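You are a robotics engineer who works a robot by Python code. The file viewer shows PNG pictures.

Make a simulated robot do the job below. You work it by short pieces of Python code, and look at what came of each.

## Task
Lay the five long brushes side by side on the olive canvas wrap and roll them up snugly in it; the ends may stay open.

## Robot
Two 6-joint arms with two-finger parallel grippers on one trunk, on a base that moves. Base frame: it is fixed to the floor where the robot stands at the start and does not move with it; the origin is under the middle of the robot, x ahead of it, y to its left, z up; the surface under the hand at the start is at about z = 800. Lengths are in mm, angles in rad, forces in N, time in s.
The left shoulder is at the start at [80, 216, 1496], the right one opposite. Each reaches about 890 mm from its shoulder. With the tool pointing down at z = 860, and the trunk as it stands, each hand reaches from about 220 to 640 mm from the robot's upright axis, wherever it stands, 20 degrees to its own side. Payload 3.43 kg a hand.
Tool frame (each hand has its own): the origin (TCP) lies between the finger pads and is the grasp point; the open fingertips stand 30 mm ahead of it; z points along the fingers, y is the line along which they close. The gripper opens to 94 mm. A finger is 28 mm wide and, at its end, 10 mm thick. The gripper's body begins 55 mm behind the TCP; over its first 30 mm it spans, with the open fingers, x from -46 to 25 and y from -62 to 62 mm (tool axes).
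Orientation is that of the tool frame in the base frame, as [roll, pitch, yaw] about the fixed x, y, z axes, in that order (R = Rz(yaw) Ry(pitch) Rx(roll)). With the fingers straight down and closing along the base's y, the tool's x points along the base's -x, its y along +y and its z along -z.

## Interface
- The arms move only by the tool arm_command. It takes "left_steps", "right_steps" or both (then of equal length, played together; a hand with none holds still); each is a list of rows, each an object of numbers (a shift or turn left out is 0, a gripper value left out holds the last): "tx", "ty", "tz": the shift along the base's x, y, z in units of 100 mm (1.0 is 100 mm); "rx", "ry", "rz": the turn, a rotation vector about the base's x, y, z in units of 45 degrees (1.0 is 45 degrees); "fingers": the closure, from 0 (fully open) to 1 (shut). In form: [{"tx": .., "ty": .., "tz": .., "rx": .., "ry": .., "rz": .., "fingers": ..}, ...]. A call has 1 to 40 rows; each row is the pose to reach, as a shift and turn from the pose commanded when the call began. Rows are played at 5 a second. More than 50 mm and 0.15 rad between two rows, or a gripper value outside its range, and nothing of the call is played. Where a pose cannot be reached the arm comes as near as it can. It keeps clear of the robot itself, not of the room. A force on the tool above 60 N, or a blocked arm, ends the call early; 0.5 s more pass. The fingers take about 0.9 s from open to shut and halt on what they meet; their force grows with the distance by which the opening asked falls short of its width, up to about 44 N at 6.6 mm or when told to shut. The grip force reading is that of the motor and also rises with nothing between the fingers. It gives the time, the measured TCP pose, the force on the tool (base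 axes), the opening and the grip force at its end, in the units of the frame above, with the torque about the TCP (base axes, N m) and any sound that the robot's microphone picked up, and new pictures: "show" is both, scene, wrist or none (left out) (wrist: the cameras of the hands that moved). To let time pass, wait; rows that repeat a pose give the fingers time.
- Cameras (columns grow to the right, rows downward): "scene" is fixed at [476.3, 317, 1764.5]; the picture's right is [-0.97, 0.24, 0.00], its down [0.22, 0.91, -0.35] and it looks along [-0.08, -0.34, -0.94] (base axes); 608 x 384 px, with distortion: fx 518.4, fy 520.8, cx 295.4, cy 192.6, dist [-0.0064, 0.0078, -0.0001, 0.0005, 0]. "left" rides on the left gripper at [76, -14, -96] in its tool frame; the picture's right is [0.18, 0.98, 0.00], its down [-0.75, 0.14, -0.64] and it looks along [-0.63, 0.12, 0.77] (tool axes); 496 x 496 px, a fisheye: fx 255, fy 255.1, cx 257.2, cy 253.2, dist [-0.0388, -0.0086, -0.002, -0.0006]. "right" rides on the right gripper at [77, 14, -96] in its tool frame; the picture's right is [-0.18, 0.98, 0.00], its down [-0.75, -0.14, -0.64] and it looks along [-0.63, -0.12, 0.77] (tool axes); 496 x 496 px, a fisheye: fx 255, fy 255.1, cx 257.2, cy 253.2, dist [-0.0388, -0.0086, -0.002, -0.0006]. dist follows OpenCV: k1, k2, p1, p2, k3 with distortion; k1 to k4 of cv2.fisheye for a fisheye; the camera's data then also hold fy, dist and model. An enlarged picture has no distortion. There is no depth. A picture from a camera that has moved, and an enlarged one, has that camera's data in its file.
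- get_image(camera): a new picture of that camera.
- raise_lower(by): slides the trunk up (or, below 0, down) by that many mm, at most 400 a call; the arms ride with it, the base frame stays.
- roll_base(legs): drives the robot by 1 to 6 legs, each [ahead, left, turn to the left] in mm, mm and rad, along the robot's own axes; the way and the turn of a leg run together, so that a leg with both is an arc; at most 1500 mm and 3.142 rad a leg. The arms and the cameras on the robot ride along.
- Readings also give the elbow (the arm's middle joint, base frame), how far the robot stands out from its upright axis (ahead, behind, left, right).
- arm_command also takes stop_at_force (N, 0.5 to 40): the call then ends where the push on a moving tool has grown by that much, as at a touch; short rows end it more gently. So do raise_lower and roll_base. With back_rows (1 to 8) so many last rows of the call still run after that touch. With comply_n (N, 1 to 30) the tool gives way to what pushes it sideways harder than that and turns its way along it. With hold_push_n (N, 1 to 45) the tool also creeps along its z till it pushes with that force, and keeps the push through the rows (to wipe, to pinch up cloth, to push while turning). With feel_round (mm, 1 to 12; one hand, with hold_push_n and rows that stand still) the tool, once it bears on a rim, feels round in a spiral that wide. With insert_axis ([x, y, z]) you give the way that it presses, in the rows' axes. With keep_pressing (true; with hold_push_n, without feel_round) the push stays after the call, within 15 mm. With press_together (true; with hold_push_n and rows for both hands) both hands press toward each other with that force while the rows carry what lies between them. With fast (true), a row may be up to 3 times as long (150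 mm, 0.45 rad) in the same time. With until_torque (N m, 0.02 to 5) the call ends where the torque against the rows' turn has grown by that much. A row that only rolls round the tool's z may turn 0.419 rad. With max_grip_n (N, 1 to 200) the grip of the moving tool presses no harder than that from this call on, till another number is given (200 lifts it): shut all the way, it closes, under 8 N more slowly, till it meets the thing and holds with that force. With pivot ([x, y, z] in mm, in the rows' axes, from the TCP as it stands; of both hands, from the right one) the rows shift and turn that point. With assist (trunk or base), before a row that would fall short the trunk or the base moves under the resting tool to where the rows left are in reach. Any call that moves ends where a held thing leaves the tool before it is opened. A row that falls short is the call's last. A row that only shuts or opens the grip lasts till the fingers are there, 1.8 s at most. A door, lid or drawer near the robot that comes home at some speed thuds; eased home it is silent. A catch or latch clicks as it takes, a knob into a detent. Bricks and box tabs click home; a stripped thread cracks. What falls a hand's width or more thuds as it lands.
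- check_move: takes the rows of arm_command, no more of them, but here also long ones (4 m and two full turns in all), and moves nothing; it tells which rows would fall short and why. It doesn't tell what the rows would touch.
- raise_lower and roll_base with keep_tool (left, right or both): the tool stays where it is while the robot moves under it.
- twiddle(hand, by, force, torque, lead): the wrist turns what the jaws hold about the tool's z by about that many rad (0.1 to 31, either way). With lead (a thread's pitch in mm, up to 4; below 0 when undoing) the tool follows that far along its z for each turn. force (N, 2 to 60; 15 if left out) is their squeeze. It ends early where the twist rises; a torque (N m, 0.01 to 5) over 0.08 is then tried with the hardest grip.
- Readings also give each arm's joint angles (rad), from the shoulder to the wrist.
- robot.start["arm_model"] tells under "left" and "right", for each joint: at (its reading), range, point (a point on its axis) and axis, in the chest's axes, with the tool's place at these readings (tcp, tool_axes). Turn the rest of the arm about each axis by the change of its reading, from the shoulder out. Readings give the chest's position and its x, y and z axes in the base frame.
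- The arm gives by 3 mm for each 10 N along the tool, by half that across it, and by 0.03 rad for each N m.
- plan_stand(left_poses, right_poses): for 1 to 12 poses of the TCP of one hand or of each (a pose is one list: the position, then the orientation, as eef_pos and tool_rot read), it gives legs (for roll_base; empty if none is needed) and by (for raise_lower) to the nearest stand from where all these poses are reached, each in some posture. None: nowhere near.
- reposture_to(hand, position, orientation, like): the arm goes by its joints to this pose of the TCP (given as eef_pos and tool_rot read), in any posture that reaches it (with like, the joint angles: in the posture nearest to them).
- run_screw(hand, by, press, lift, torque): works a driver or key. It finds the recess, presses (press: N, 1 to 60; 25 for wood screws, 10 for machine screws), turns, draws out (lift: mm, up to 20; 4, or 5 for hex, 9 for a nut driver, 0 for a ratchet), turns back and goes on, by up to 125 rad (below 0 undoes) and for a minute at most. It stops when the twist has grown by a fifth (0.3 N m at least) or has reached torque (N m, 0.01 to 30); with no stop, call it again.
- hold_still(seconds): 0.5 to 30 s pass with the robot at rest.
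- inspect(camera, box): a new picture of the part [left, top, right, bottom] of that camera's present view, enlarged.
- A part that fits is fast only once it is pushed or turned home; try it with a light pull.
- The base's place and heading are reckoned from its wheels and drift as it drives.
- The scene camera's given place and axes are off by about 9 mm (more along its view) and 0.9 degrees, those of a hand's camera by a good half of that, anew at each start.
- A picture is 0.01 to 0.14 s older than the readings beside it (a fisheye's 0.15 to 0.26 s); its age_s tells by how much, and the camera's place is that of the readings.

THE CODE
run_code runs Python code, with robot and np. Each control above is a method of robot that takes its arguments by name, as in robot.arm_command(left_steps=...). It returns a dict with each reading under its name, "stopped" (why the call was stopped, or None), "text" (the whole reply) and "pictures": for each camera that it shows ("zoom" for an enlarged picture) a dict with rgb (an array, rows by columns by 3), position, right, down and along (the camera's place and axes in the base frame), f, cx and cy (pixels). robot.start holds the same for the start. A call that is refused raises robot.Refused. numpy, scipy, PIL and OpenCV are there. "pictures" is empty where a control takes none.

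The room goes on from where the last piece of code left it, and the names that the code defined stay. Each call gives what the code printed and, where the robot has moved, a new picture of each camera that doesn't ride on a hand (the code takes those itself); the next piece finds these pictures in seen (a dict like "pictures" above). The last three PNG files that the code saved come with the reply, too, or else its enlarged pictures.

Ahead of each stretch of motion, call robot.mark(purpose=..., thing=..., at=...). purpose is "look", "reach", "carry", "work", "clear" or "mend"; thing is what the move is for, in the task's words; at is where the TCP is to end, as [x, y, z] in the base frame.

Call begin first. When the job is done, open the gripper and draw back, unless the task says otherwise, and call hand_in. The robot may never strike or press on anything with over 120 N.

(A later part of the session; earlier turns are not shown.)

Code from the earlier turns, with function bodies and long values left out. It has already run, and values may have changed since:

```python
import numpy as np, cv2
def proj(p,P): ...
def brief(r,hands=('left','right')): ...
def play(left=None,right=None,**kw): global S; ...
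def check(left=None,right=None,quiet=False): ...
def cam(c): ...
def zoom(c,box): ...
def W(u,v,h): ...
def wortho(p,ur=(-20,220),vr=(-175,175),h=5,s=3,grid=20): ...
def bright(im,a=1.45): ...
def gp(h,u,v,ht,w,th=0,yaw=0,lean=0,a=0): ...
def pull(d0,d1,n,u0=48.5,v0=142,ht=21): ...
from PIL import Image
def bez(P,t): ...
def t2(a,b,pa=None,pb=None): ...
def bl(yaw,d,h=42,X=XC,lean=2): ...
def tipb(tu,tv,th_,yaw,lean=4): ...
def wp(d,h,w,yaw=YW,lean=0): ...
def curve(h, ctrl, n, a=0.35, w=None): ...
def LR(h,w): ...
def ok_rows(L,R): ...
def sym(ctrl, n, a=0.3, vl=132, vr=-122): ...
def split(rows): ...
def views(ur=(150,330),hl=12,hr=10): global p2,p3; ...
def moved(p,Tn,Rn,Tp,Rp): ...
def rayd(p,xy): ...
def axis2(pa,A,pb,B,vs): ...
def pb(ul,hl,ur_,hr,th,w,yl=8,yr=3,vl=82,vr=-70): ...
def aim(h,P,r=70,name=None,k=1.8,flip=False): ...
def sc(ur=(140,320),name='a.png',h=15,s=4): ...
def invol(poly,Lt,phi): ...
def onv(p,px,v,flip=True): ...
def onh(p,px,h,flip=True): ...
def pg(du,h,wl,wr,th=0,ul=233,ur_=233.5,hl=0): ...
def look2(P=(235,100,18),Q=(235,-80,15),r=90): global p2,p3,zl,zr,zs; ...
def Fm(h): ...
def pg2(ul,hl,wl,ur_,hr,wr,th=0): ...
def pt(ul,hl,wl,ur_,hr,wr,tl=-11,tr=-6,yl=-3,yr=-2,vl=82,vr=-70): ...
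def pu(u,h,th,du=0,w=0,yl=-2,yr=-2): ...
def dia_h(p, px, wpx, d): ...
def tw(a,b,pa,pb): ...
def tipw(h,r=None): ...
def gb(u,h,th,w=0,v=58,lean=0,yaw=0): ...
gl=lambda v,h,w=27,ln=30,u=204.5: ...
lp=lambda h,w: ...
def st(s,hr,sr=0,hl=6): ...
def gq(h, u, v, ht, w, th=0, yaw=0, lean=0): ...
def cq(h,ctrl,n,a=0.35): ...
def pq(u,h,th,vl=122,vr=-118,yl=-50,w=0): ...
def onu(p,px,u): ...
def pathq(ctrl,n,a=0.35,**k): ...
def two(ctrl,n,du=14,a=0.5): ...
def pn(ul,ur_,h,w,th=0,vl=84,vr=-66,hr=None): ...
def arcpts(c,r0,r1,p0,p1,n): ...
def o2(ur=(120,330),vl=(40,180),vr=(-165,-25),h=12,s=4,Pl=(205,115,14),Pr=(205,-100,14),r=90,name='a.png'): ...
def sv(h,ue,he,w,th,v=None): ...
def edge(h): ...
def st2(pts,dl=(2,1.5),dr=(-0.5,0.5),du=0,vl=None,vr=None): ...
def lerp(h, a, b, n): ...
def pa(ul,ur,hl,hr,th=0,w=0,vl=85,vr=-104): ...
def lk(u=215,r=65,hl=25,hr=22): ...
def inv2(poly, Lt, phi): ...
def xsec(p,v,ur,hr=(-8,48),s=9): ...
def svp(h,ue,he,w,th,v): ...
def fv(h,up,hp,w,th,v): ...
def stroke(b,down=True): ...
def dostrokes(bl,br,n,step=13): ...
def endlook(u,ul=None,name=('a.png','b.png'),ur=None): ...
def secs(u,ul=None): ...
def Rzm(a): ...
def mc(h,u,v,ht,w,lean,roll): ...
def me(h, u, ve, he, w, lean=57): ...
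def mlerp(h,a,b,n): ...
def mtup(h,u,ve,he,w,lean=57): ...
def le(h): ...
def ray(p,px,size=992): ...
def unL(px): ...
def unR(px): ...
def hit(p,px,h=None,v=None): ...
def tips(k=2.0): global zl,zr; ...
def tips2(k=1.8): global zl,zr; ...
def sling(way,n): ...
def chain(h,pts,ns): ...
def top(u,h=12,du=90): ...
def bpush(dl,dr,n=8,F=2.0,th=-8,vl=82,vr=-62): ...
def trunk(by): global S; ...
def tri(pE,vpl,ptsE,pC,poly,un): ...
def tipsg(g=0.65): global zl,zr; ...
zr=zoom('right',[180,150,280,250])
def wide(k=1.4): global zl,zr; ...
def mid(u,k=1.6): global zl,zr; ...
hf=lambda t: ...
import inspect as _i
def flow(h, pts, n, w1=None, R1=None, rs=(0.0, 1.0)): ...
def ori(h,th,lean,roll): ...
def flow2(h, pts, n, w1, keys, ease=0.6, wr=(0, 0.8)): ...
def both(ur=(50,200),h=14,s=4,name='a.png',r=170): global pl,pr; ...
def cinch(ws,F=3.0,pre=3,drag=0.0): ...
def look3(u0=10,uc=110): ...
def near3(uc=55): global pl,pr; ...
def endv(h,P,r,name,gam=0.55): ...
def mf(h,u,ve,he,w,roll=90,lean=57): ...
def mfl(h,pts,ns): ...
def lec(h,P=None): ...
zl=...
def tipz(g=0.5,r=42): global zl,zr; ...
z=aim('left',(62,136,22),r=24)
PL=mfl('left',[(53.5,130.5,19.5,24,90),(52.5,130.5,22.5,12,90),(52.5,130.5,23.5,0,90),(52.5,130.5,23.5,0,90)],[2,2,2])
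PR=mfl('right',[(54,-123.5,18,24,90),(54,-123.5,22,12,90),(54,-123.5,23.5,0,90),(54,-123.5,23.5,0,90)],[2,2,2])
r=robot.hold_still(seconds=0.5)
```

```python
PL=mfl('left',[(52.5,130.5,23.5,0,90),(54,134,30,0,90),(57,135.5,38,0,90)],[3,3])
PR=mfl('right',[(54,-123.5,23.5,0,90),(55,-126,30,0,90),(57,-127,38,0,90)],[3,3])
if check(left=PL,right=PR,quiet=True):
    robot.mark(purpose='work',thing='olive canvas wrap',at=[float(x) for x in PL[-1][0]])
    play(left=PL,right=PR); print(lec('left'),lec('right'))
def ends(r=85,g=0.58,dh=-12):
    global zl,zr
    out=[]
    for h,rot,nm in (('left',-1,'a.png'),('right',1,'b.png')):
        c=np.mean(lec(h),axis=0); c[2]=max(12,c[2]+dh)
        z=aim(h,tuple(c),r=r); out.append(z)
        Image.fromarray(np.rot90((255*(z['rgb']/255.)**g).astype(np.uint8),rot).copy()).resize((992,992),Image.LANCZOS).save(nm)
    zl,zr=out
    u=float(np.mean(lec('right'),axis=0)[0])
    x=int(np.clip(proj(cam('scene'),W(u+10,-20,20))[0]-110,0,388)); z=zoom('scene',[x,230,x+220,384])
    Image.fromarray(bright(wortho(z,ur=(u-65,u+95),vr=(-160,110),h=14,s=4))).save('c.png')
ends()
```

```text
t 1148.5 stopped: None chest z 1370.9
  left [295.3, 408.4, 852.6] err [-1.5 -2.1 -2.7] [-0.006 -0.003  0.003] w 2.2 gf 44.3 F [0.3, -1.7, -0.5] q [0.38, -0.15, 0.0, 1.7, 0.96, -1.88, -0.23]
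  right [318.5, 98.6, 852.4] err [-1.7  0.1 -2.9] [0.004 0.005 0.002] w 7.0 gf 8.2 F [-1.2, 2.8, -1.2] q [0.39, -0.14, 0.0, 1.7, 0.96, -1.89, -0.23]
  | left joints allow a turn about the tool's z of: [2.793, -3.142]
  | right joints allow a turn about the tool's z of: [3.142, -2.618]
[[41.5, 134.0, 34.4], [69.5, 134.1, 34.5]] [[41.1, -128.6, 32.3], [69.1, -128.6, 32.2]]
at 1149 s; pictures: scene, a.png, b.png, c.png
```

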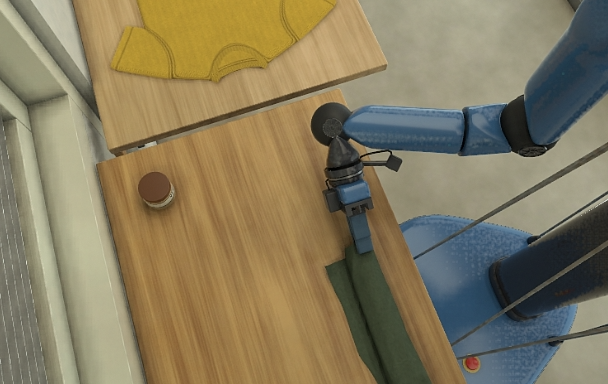

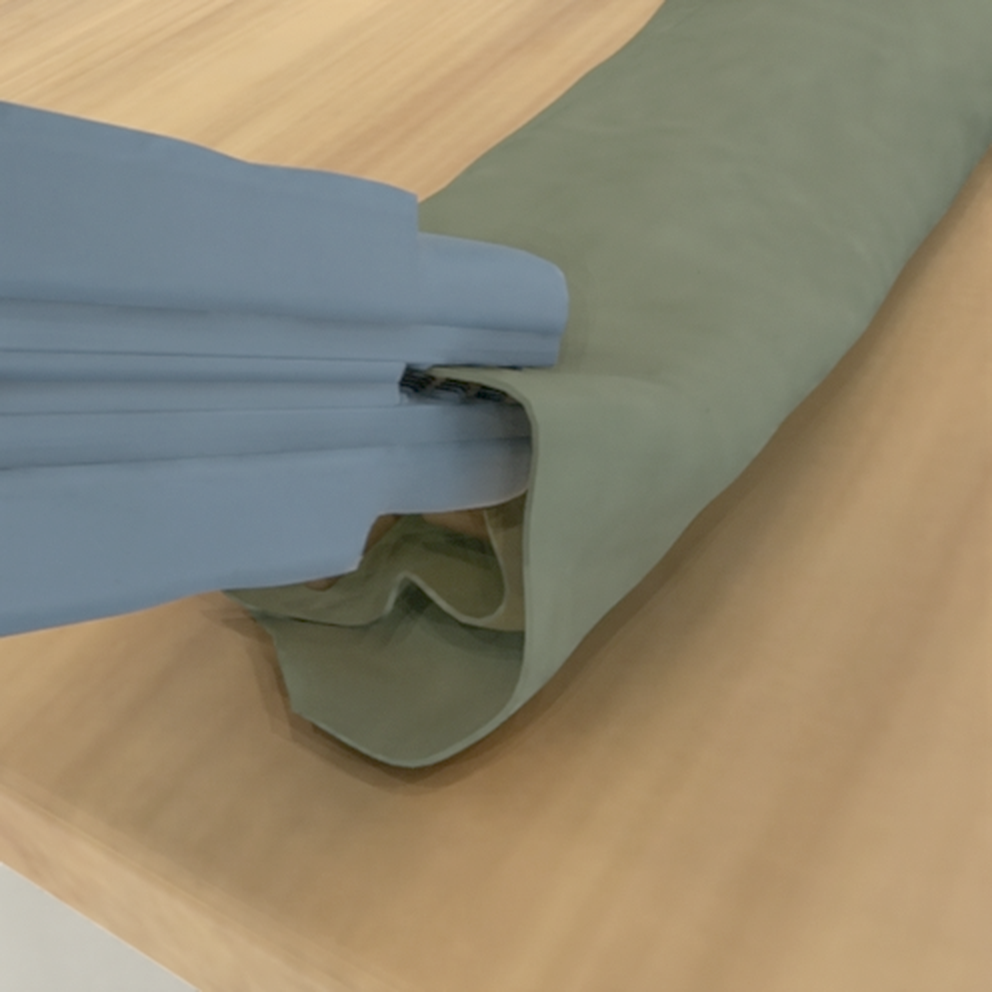

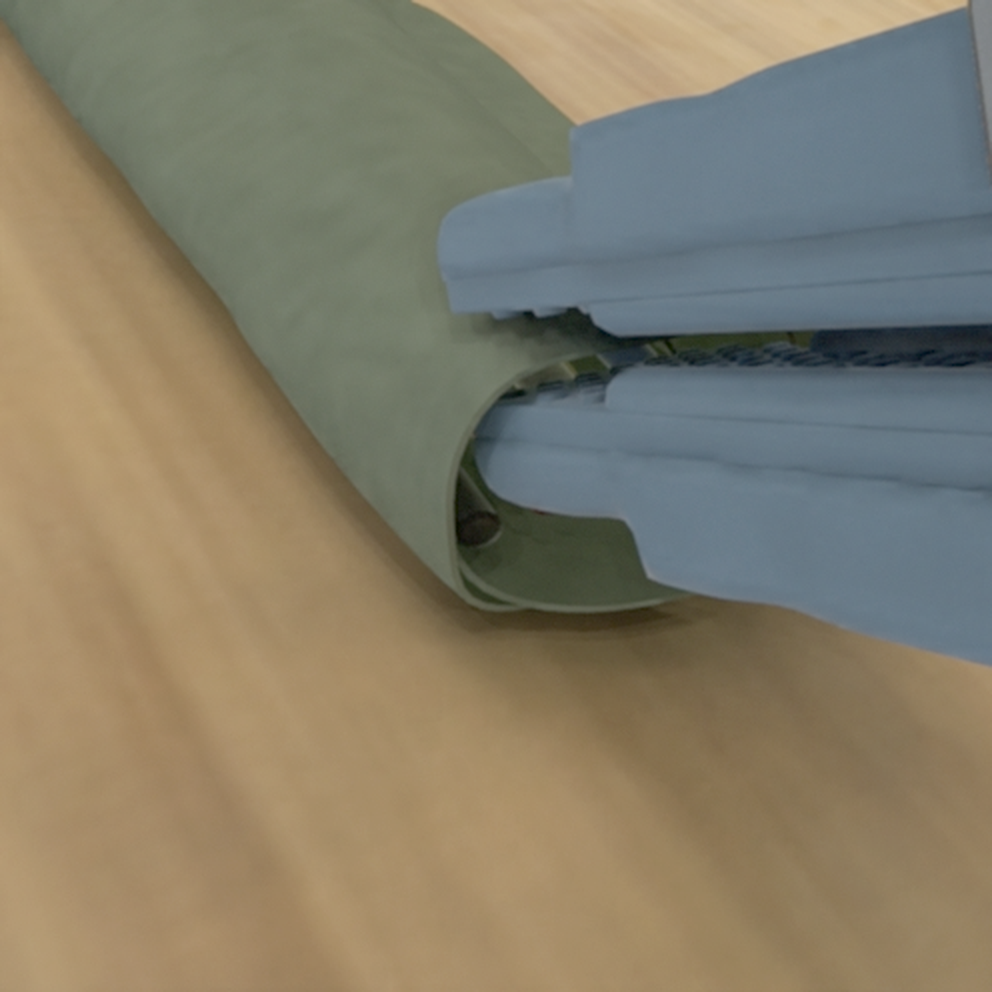

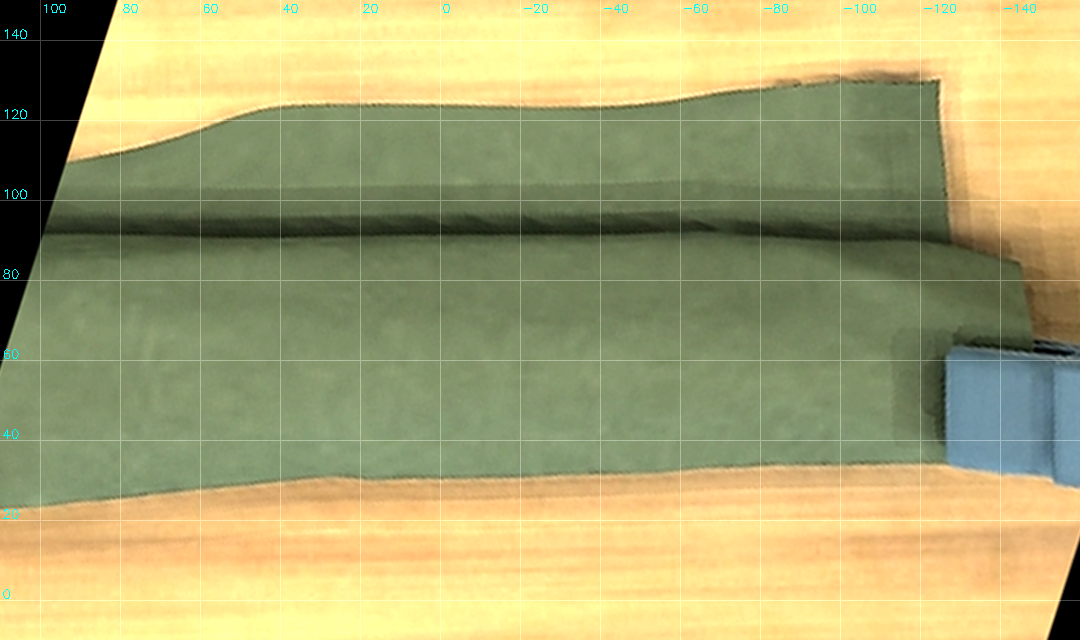

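```python
PL=mfl('left',[(57,135.5,38,0,90),(60,135,46,0,90),(62,134.5,53,0,90)],[3,3])
PR=mfl('right',[(57,-127,38,0,90),(60,-126.5,46,0,90),(62,-126,52,0,90)],[3,3])
if check(left=PL,right=PR,quiet=True):
    robot.mark(purpose='work',thing='olive canvas wrap',at=[float(x) for x in PL[-1][0]])
    play(left=PL,right=PR); print(lec('left'),lec('right')); ends(dh=-24)
```

```text
t 1150.0 stopped: None chest z 1370.9
  left [300.1, 408.0, 870.1] err [-1.8 -1.9 -0.2] [-0.005 -0.003  0.002] w 2.2 gf 44.1 F [0.0, -0.1, -0.5] q [0.37, -0.15, 0.0, 1.75, 0.98, -1.9, -0.18]
  right [324.1, 98.5, 866.5] err [-1.1 -1.4 -2.8] [ 0.001  0.006 -0.   ] w 6.9 gf 7.5 F [0.2, 0.4, -0.6] q [0.38, -0.14, 0.0, 1.74, 0.97, -1.91, -0.19]
  | left joints allow a turn about the tool's z of: [2.793, -3.142]
  | right joints allow a turn about the tool's z of: [3.142, -2.793]
[[46.2, 133.3, 51.9], [74.2, 133.3, 52.0]] [[46.7, -129.2, 46.4], [74.7, -129.2, 46.2]]
at 1150 s; pictures: scene, a.png, b.png, c.png
```

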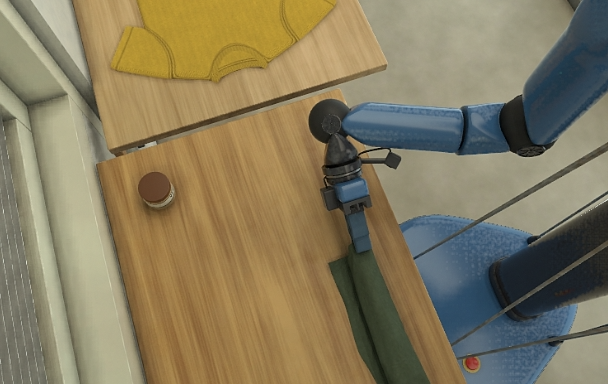

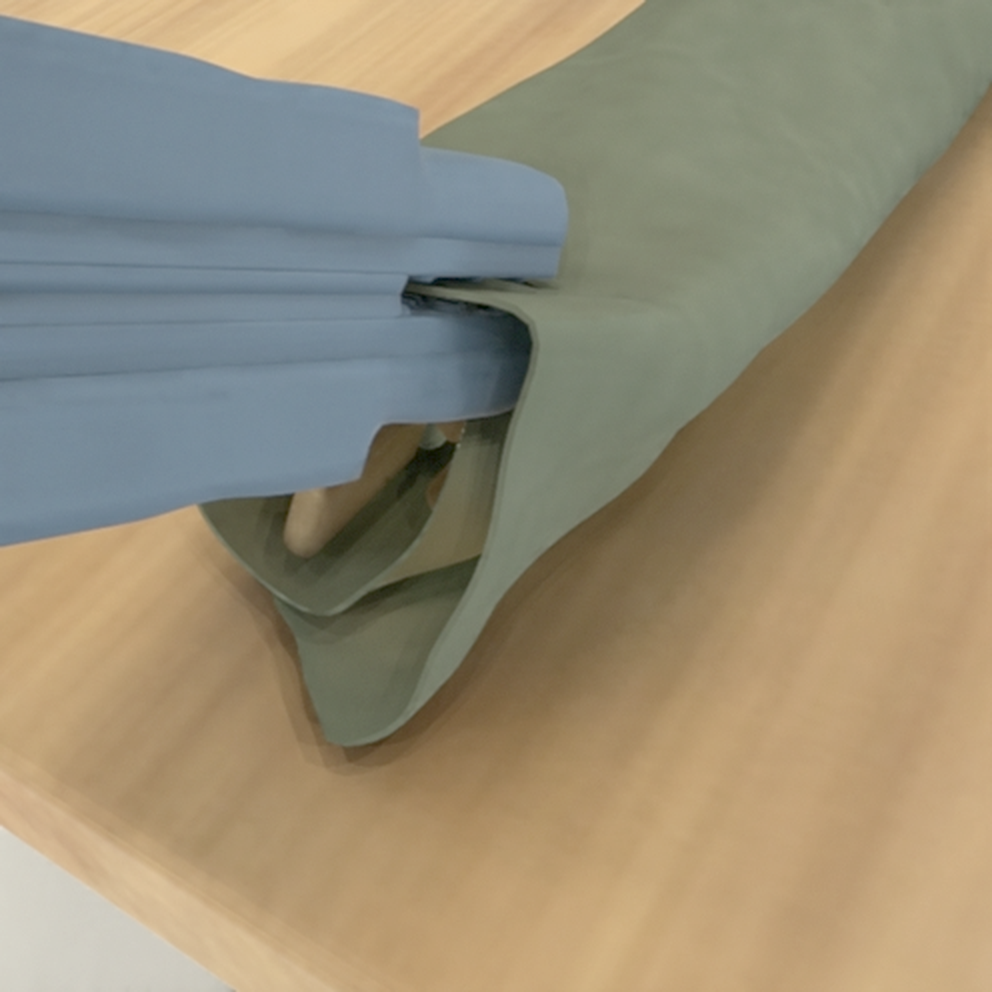

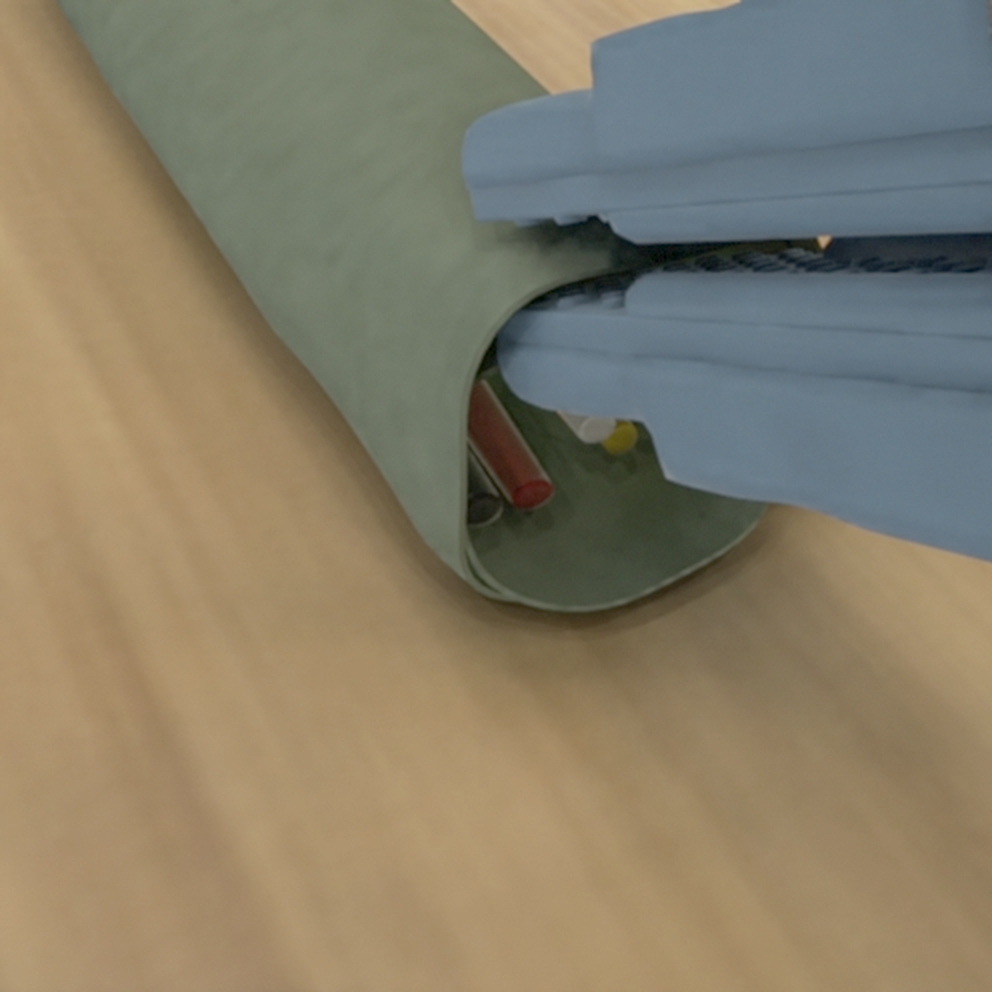

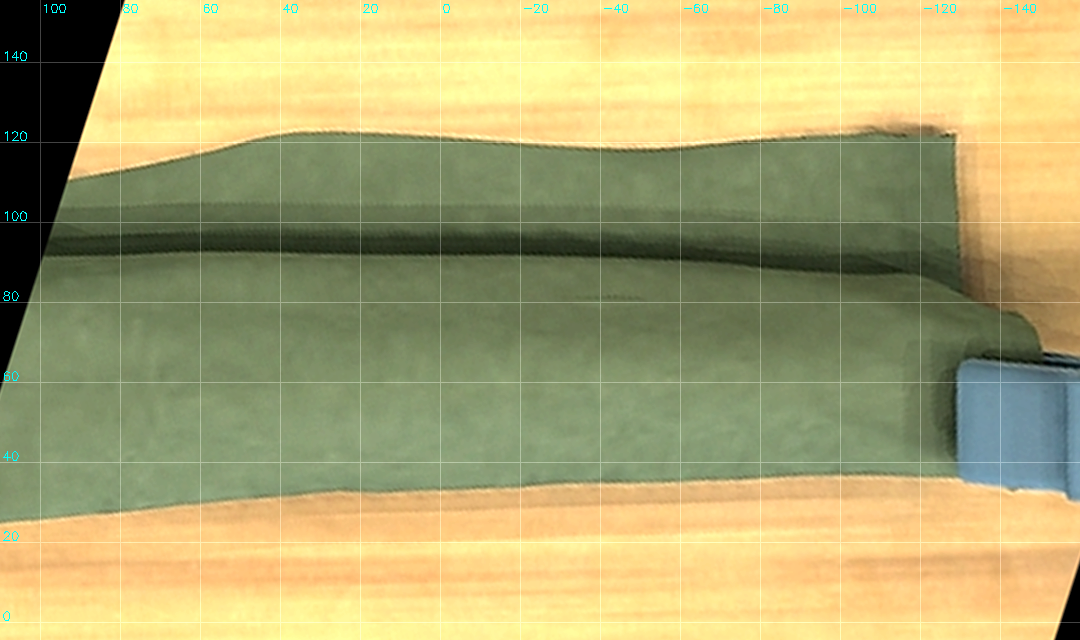

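```python
PL=mfl('left',[(62,134.5,53,0,90),(64,135.5,65,0,90)],[5])
PR=mfl('right',[(62,-126,52,0,90),(64,-126.5,65,0,90)],[5])
if check(left=PL,right=PR,quiet=True):
    robot.mark(purpose='work',thing='olive canvas wrap',at=[float(x) for x in PL[-1][0]])
    play(left=PL,right=PR); print(lec('left'),lec('right')); ends(dh=-30)
```

```text
t 1151.6 stopped: None chest z 1370.9
  left [301.8, 408.9, 880.1] err [-2.  -2.1 -2.2] [-0.006 -0.001  0.002] w 2.2 gf 44.0 F [0.4, -2.1, -0.9] q [0.37, -0.14, 0.0, 1.78, 0.99, -1.92, -0.15]
  right [327.3, 100.4, 880.3] err [ 0.1  0.8 -2. ] [ 0.001  0.006 -0.   ] w 6.9 gf 7.5 F [0.2, 0.8, -0.4] q [0.38, -0.13, 0.0, 1.77, 0.98, -1.93, -0.15]
  | left joints allow a turn about the tool's z of: [2.793, -3.142]
  | right joints allow a turn about the tool's z of: [3.142, -2.793]
[[47.9, 134.0, 62.0], [75.9, 134.1, 62.0]] [[50.1, -127.5, 60.2], [78.1, -127.5, 60.0]]
at 1152 s; pictures: scene, a.png, b.png, c.png
```

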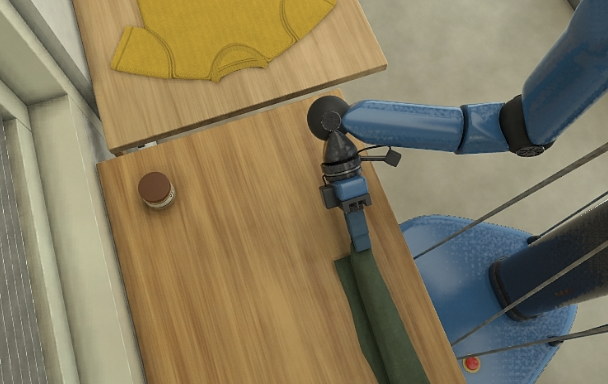

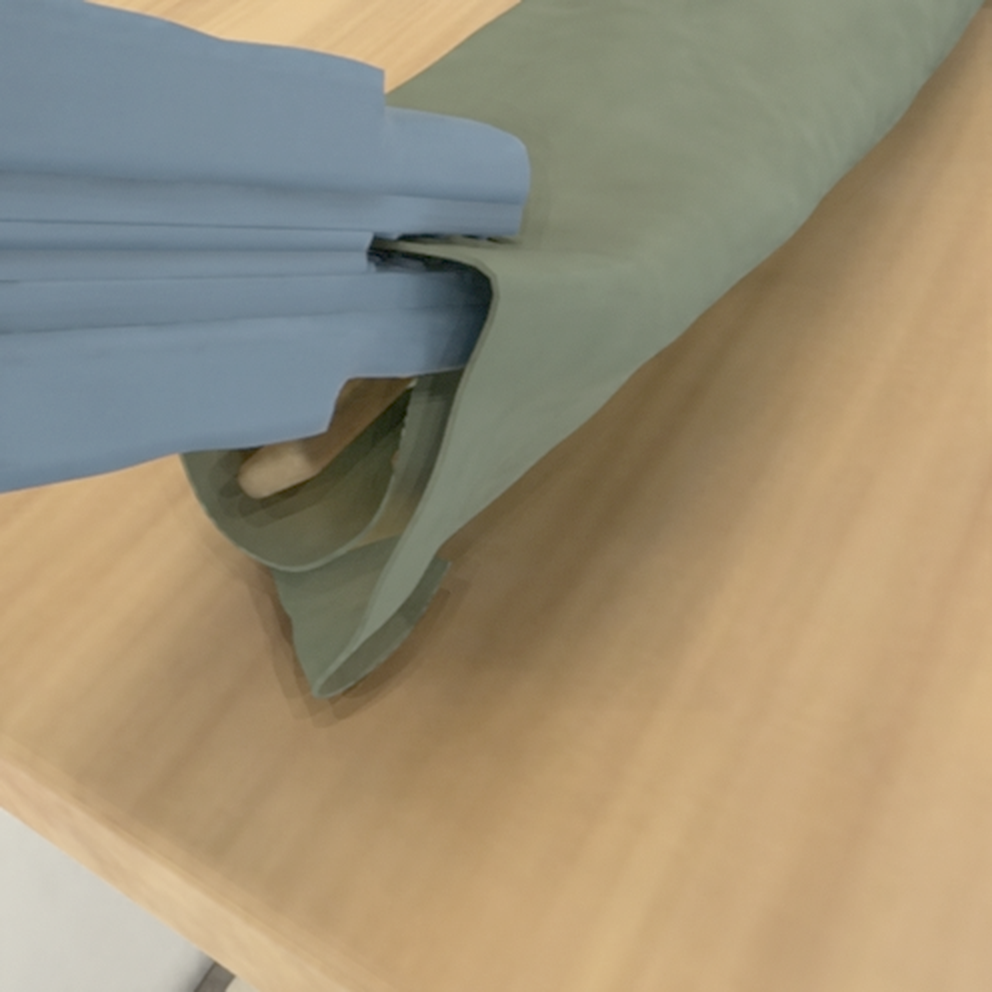

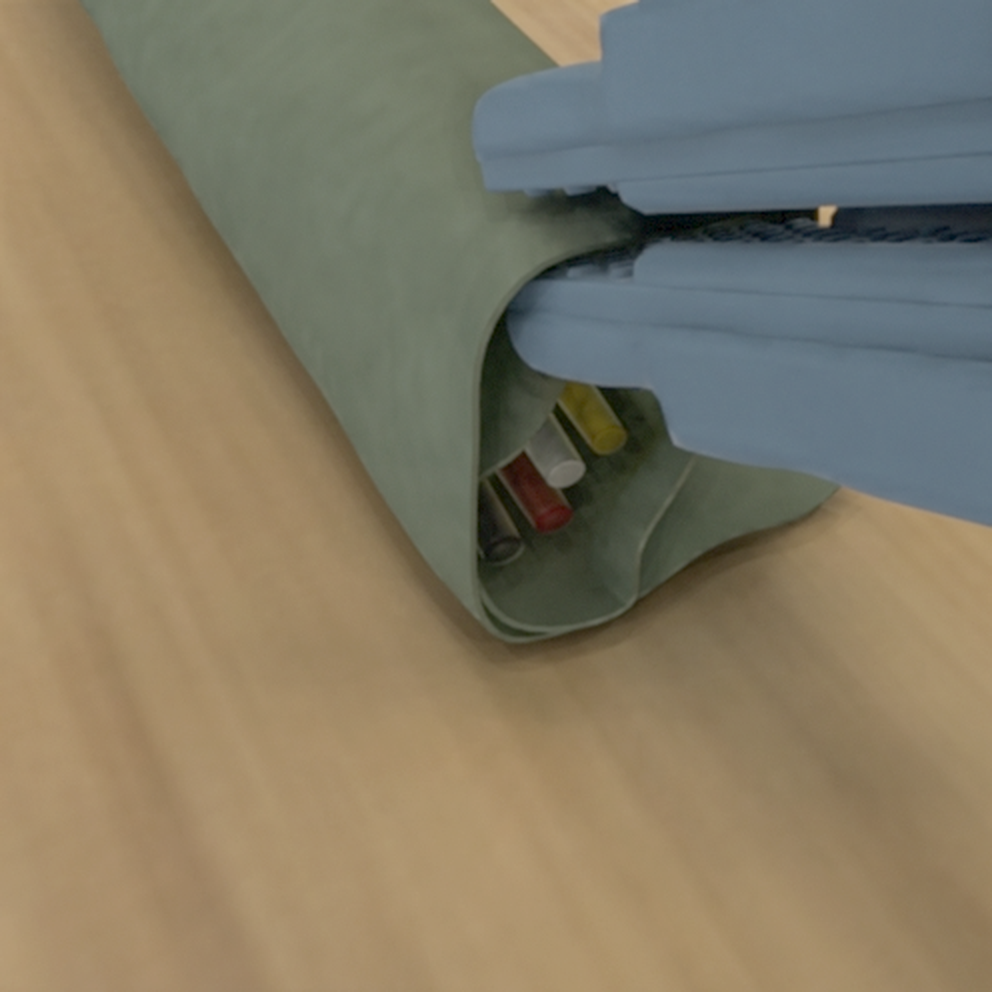

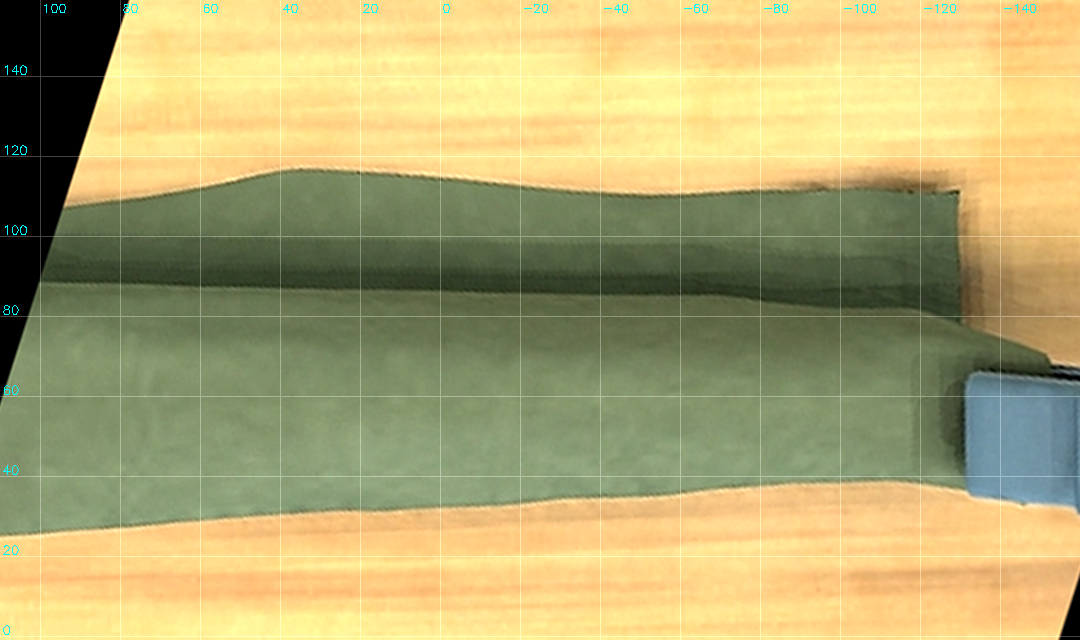

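```python
def zv(h,P,r,nm,g=0.45):
    z=aim(h,P,r=r); Image.fromarray(np.rot90((255*(z['rgb']/255.)**g).astype(np.uint8),-1 if h=='left' else 1).copy()).resize((992,992),Image.LANCZOS).save(nm); return z
zr=zv('right',(62,-130,34),48,'a.png'); zr2=zv('right',(68,-130,62),30,'b.png'); zl=zv('left',(62,138,32),50,'c.png',0.5)
```

```text
at 1152 s; pictures: a.png, b.png, c.png
```

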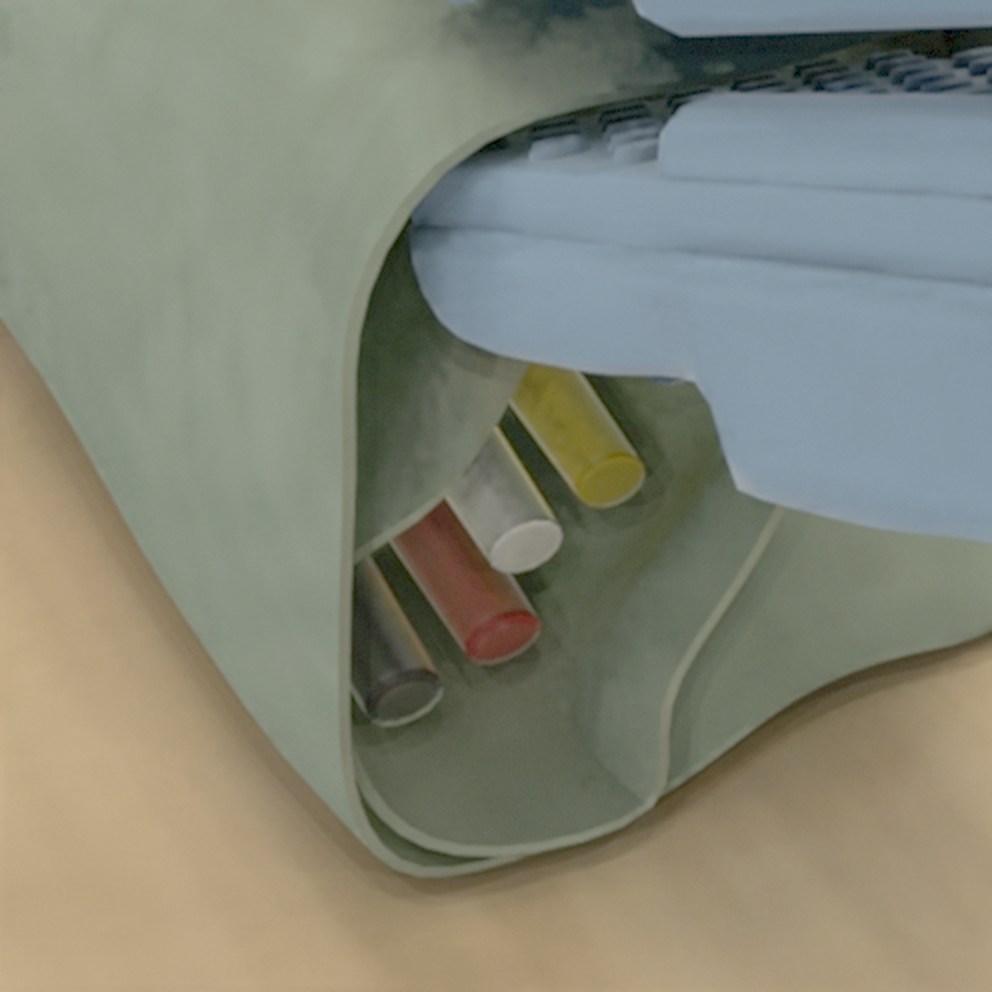

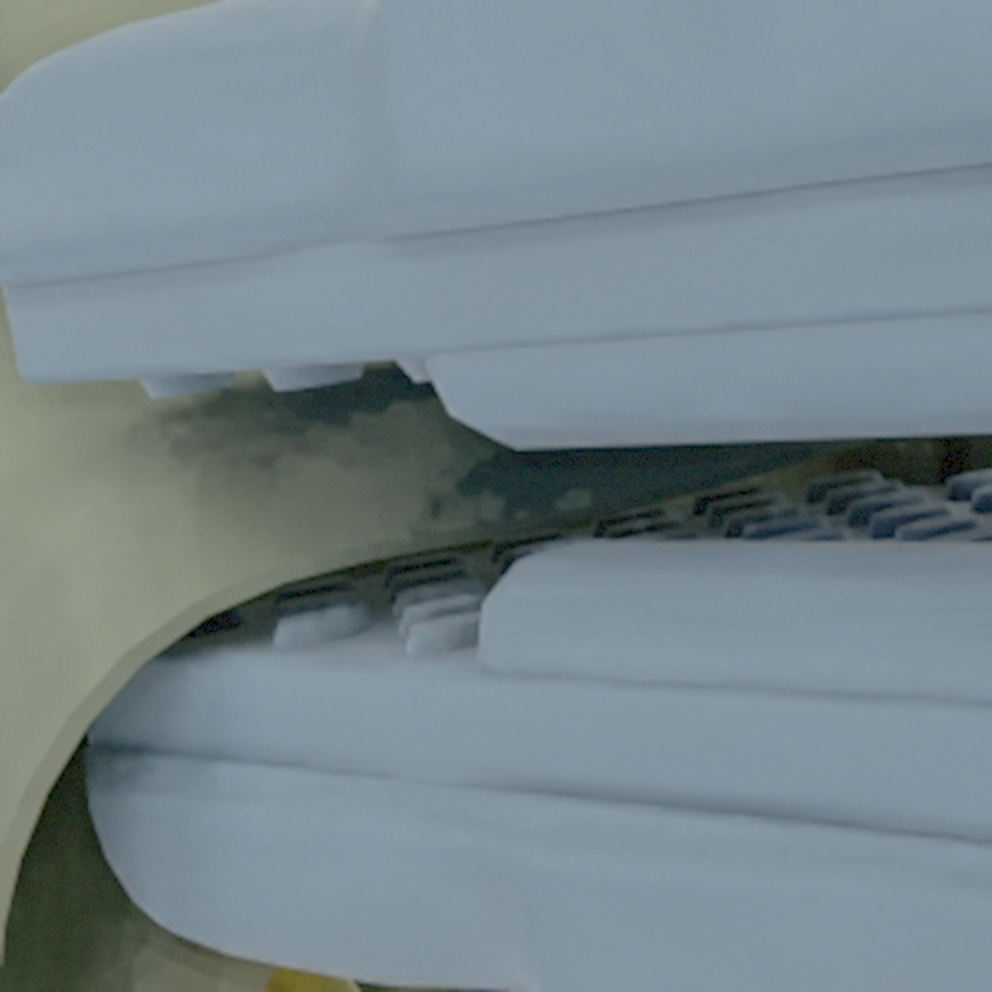

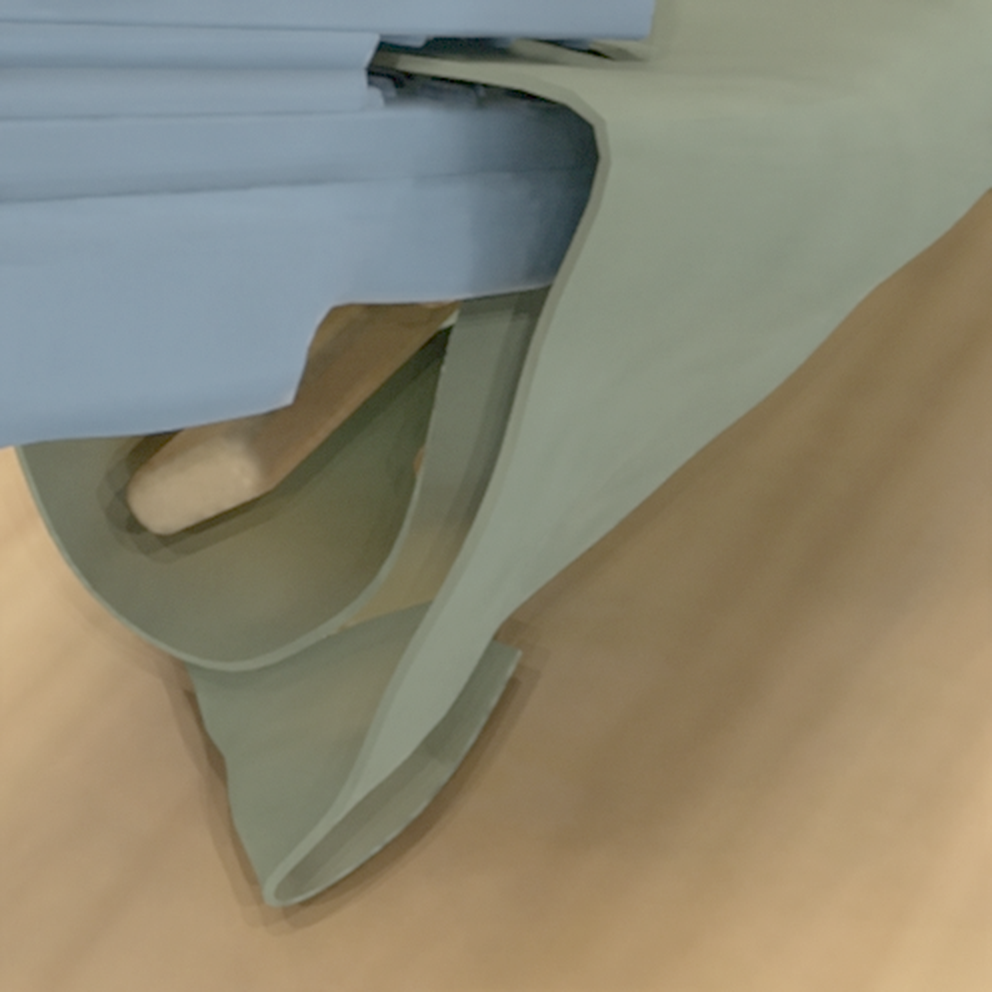

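```python
PL=mfl('left',[(64,135.5,65,0,90),(60,134.5,45,0,90),(54,133,32,0,90),(54,133,32,0,90)],[4,4,7])
PR=mfl('right',[(64,-126.5,65,0,90),(56,-126,45,0,90),(44,-126,27,0,90),(44,-127,22,20,90),(46,-134,17,24,90),(52,-152,19,24,90)],[4,4,2,2,3])
if check(left=PL,right=PR,quiet=True):
    robot.mark(purpose='mend',thing='olive canvas wrap',at=[float(x) for x in PR[-1][0]])
    play(left=PL,right=PR); print(lec('left'),lec('right')); ends(dh=-12)
    zr=zv('right',(58,-132,14),50,'b.png',0.5)
```

```text
t 1155.4 stopped: None chest z 1370.9
  left [292.5, 407.4, 848.0] err [-1.5 -0.4 -1.3] [-0.006 -0.001  0.002] w 2.2 gf 44.1 F [-1.6, -0.1, 0.4] q [0.38, -0.16, 0.0, 1.7, 0.96, -1.87, -0.24]
  right [316.4, 78.8, 844.6] err [-0.2 -1.  -1.8] [ 0.005  0.006 -0.   ] w 24.3 gf 0.1 F [-0.2, 0.2, 0.1] q [0.46, -0.13, 0.0, 1.66, 0.94, -1.92, -0.29]
  | left joints allow a turn about the tool's z of: [2.618, -3.142]
  | right joints allow a turn about the tool's z of: [3.316, -2.618]
[[38.5, 133.2, 29.9], [66.5, 133.3, 29.9]] [[37.5, -152.9, 17.3], [65.5, -152.9, 17.1]]
at 1155 s; pictures: scene, a.png, c.png, b.png
```

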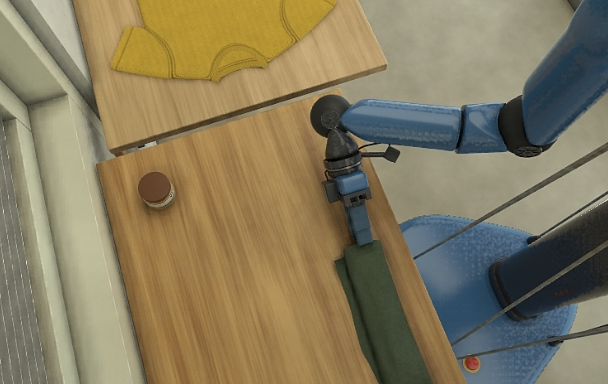

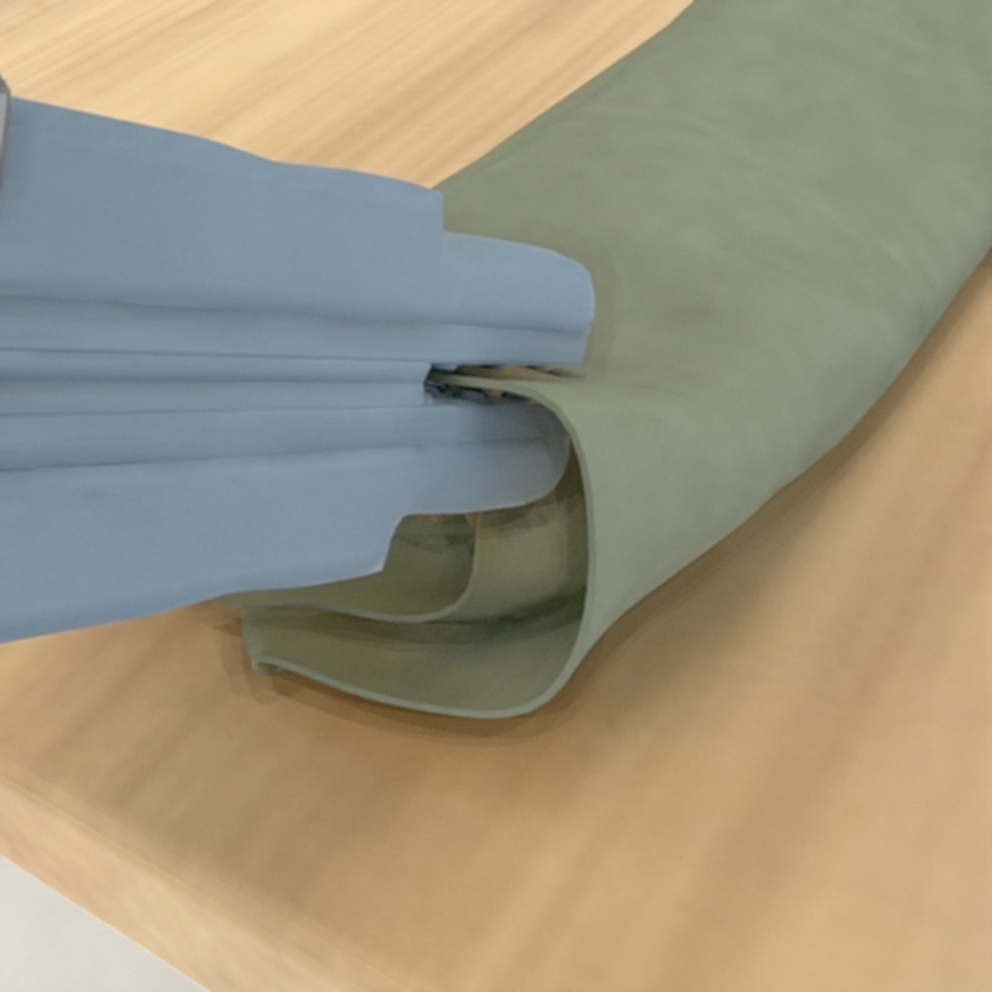

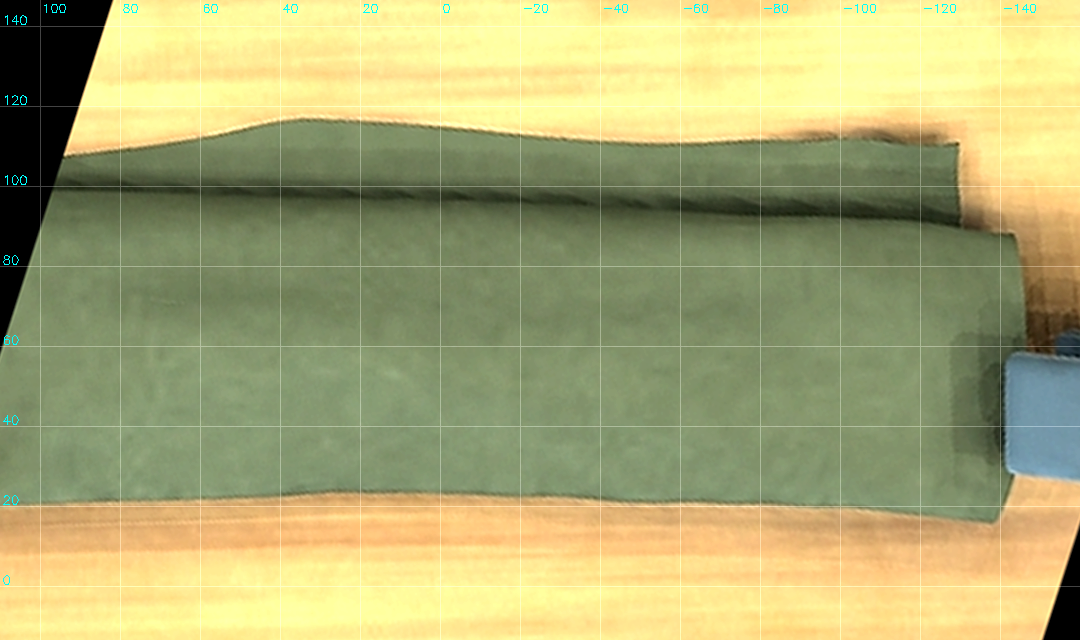

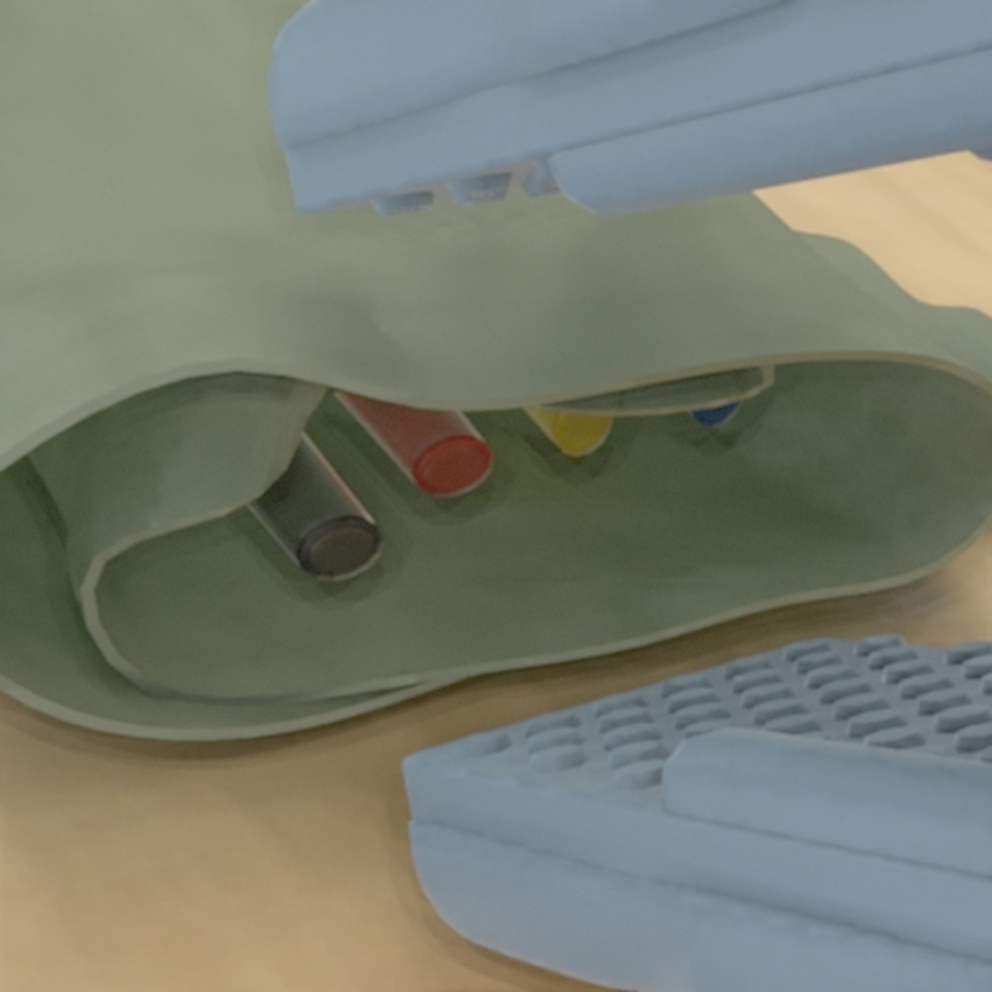

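```python
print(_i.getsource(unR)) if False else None
for nm,px,hs in (('inner near',(88,590),(6,9,12)),('in top',(120,543),(10,13,16)),('flap',(255,497),(12,15,18)),('flap',(300,440),(14,17,20)),('flap',(325,390),(15,18,21)),('curl',(545,408),(13,16,19)),('curl',(775,378),(13,16,19)),('outer apex',(240,365),(20,24,28)),('outer',(500,403),(18,21,24)),('outer near',(0,470),(14,18,22)),('in bottom',(200,700),(2,3,4)),('bottom',(600,650),(1,2,3)),('black',(340,547),(7,9,11)),('red',(452,465),(8,10,12)),('blue',(715,408),(8,10,12))):
    print(nm,[hit(zr,unR(px),h=h).tolist() for h in hs])
z=zv('right',(48,-132,14),75,'b.png',0.55)
```

```text
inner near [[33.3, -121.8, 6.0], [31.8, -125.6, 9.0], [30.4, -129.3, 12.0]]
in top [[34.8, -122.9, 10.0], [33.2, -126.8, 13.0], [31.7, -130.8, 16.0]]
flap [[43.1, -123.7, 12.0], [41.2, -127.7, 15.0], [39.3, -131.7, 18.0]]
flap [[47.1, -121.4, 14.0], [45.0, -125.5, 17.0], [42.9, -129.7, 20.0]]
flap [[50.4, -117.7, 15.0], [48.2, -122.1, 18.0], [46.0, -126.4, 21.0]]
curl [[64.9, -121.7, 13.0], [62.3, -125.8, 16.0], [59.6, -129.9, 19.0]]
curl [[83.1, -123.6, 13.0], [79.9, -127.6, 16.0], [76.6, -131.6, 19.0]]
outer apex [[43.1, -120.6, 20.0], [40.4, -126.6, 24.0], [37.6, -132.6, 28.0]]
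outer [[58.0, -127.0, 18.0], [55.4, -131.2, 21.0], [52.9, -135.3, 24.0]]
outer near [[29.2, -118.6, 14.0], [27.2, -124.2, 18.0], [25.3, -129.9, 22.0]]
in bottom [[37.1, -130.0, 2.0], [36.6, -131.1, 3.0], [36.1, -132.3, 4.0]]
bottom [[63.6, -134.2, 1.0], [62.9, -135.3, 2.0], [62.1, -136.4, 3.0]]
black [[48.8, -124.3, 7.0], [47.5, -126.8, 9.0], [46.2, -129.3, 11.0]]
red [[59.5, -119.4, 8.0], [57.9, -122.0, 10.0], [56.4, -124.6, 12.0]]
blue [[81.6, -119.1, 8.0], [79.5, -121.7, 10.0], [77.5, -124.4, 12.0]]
at 1155 s; pictures: b.png
```

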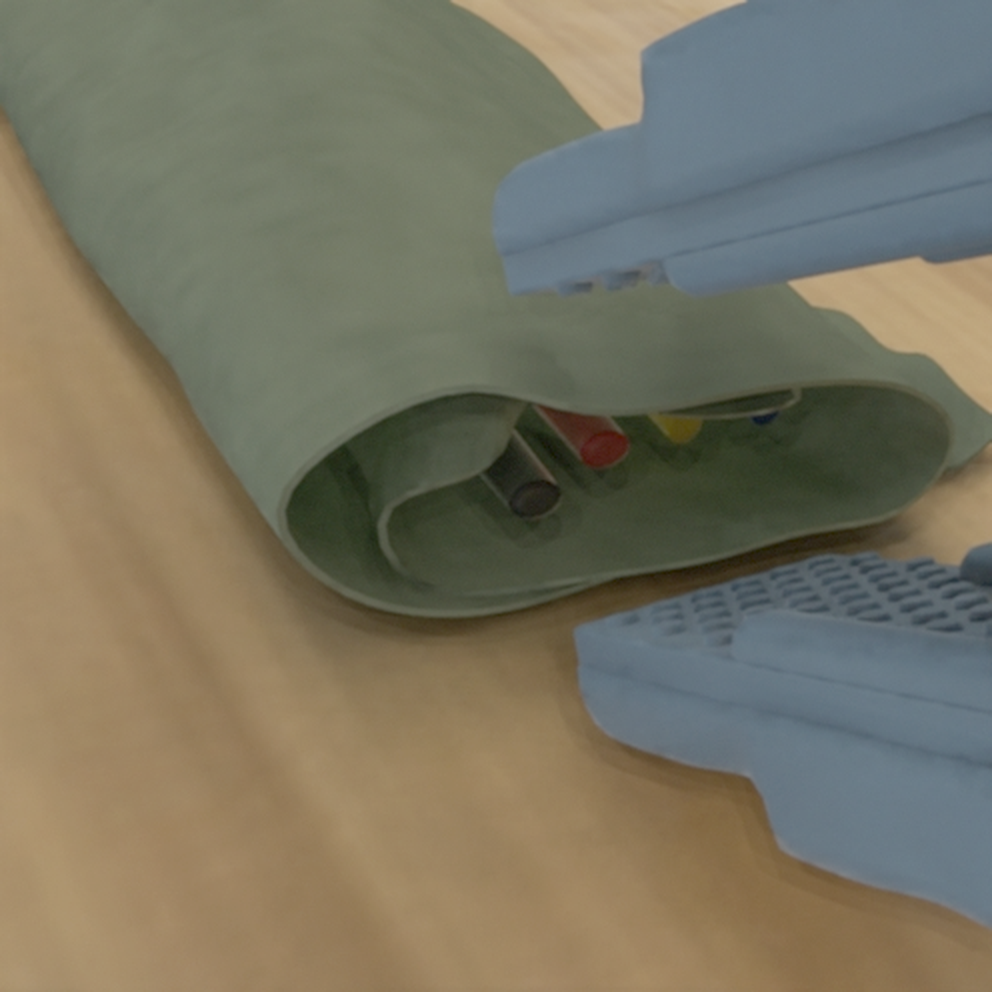

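```python
PR=mfl('right',[(52,-152,19,24,90),(51.5,-140,14.5,24,90),(51.5,-128,14.2,24,90),(51,-116.5,14.2,24,90)],[2,3,4])
if check(right=PR,quiet=True):
    robot.mark(purpose='reach',thing='olive canvas wrap',at=[float(x) for x in PR[-1][0]])
    play(right=PR,stop_at_force=4); print(lec('right')); zr=zv('right',(48,-122,16),52,'b.png',0.5); zl=zv('left',(55,138,16),60,'a.png',0.55)
```

```text
t 1157.8 stopped: None chest z 1370.9
  right [313.0, 113.8, 840.3] err [ 0.  -1.3 -1.3] [ 0.004  0.006 -0.002] w 24.4 gf 0.5 F [0.0, -0.2, 0.6] q [0.35, -0.17, 0.0, 1.68, 0.96, -1.83, -0.24]
  | right joints allow a turn about the tool's z of: [3.142, -2.618]
[[36.8, -117.7, 12.9], [64.8, -117.8, 12.7]]
at 1158 s; pictures: scene, b.png, a.png
```

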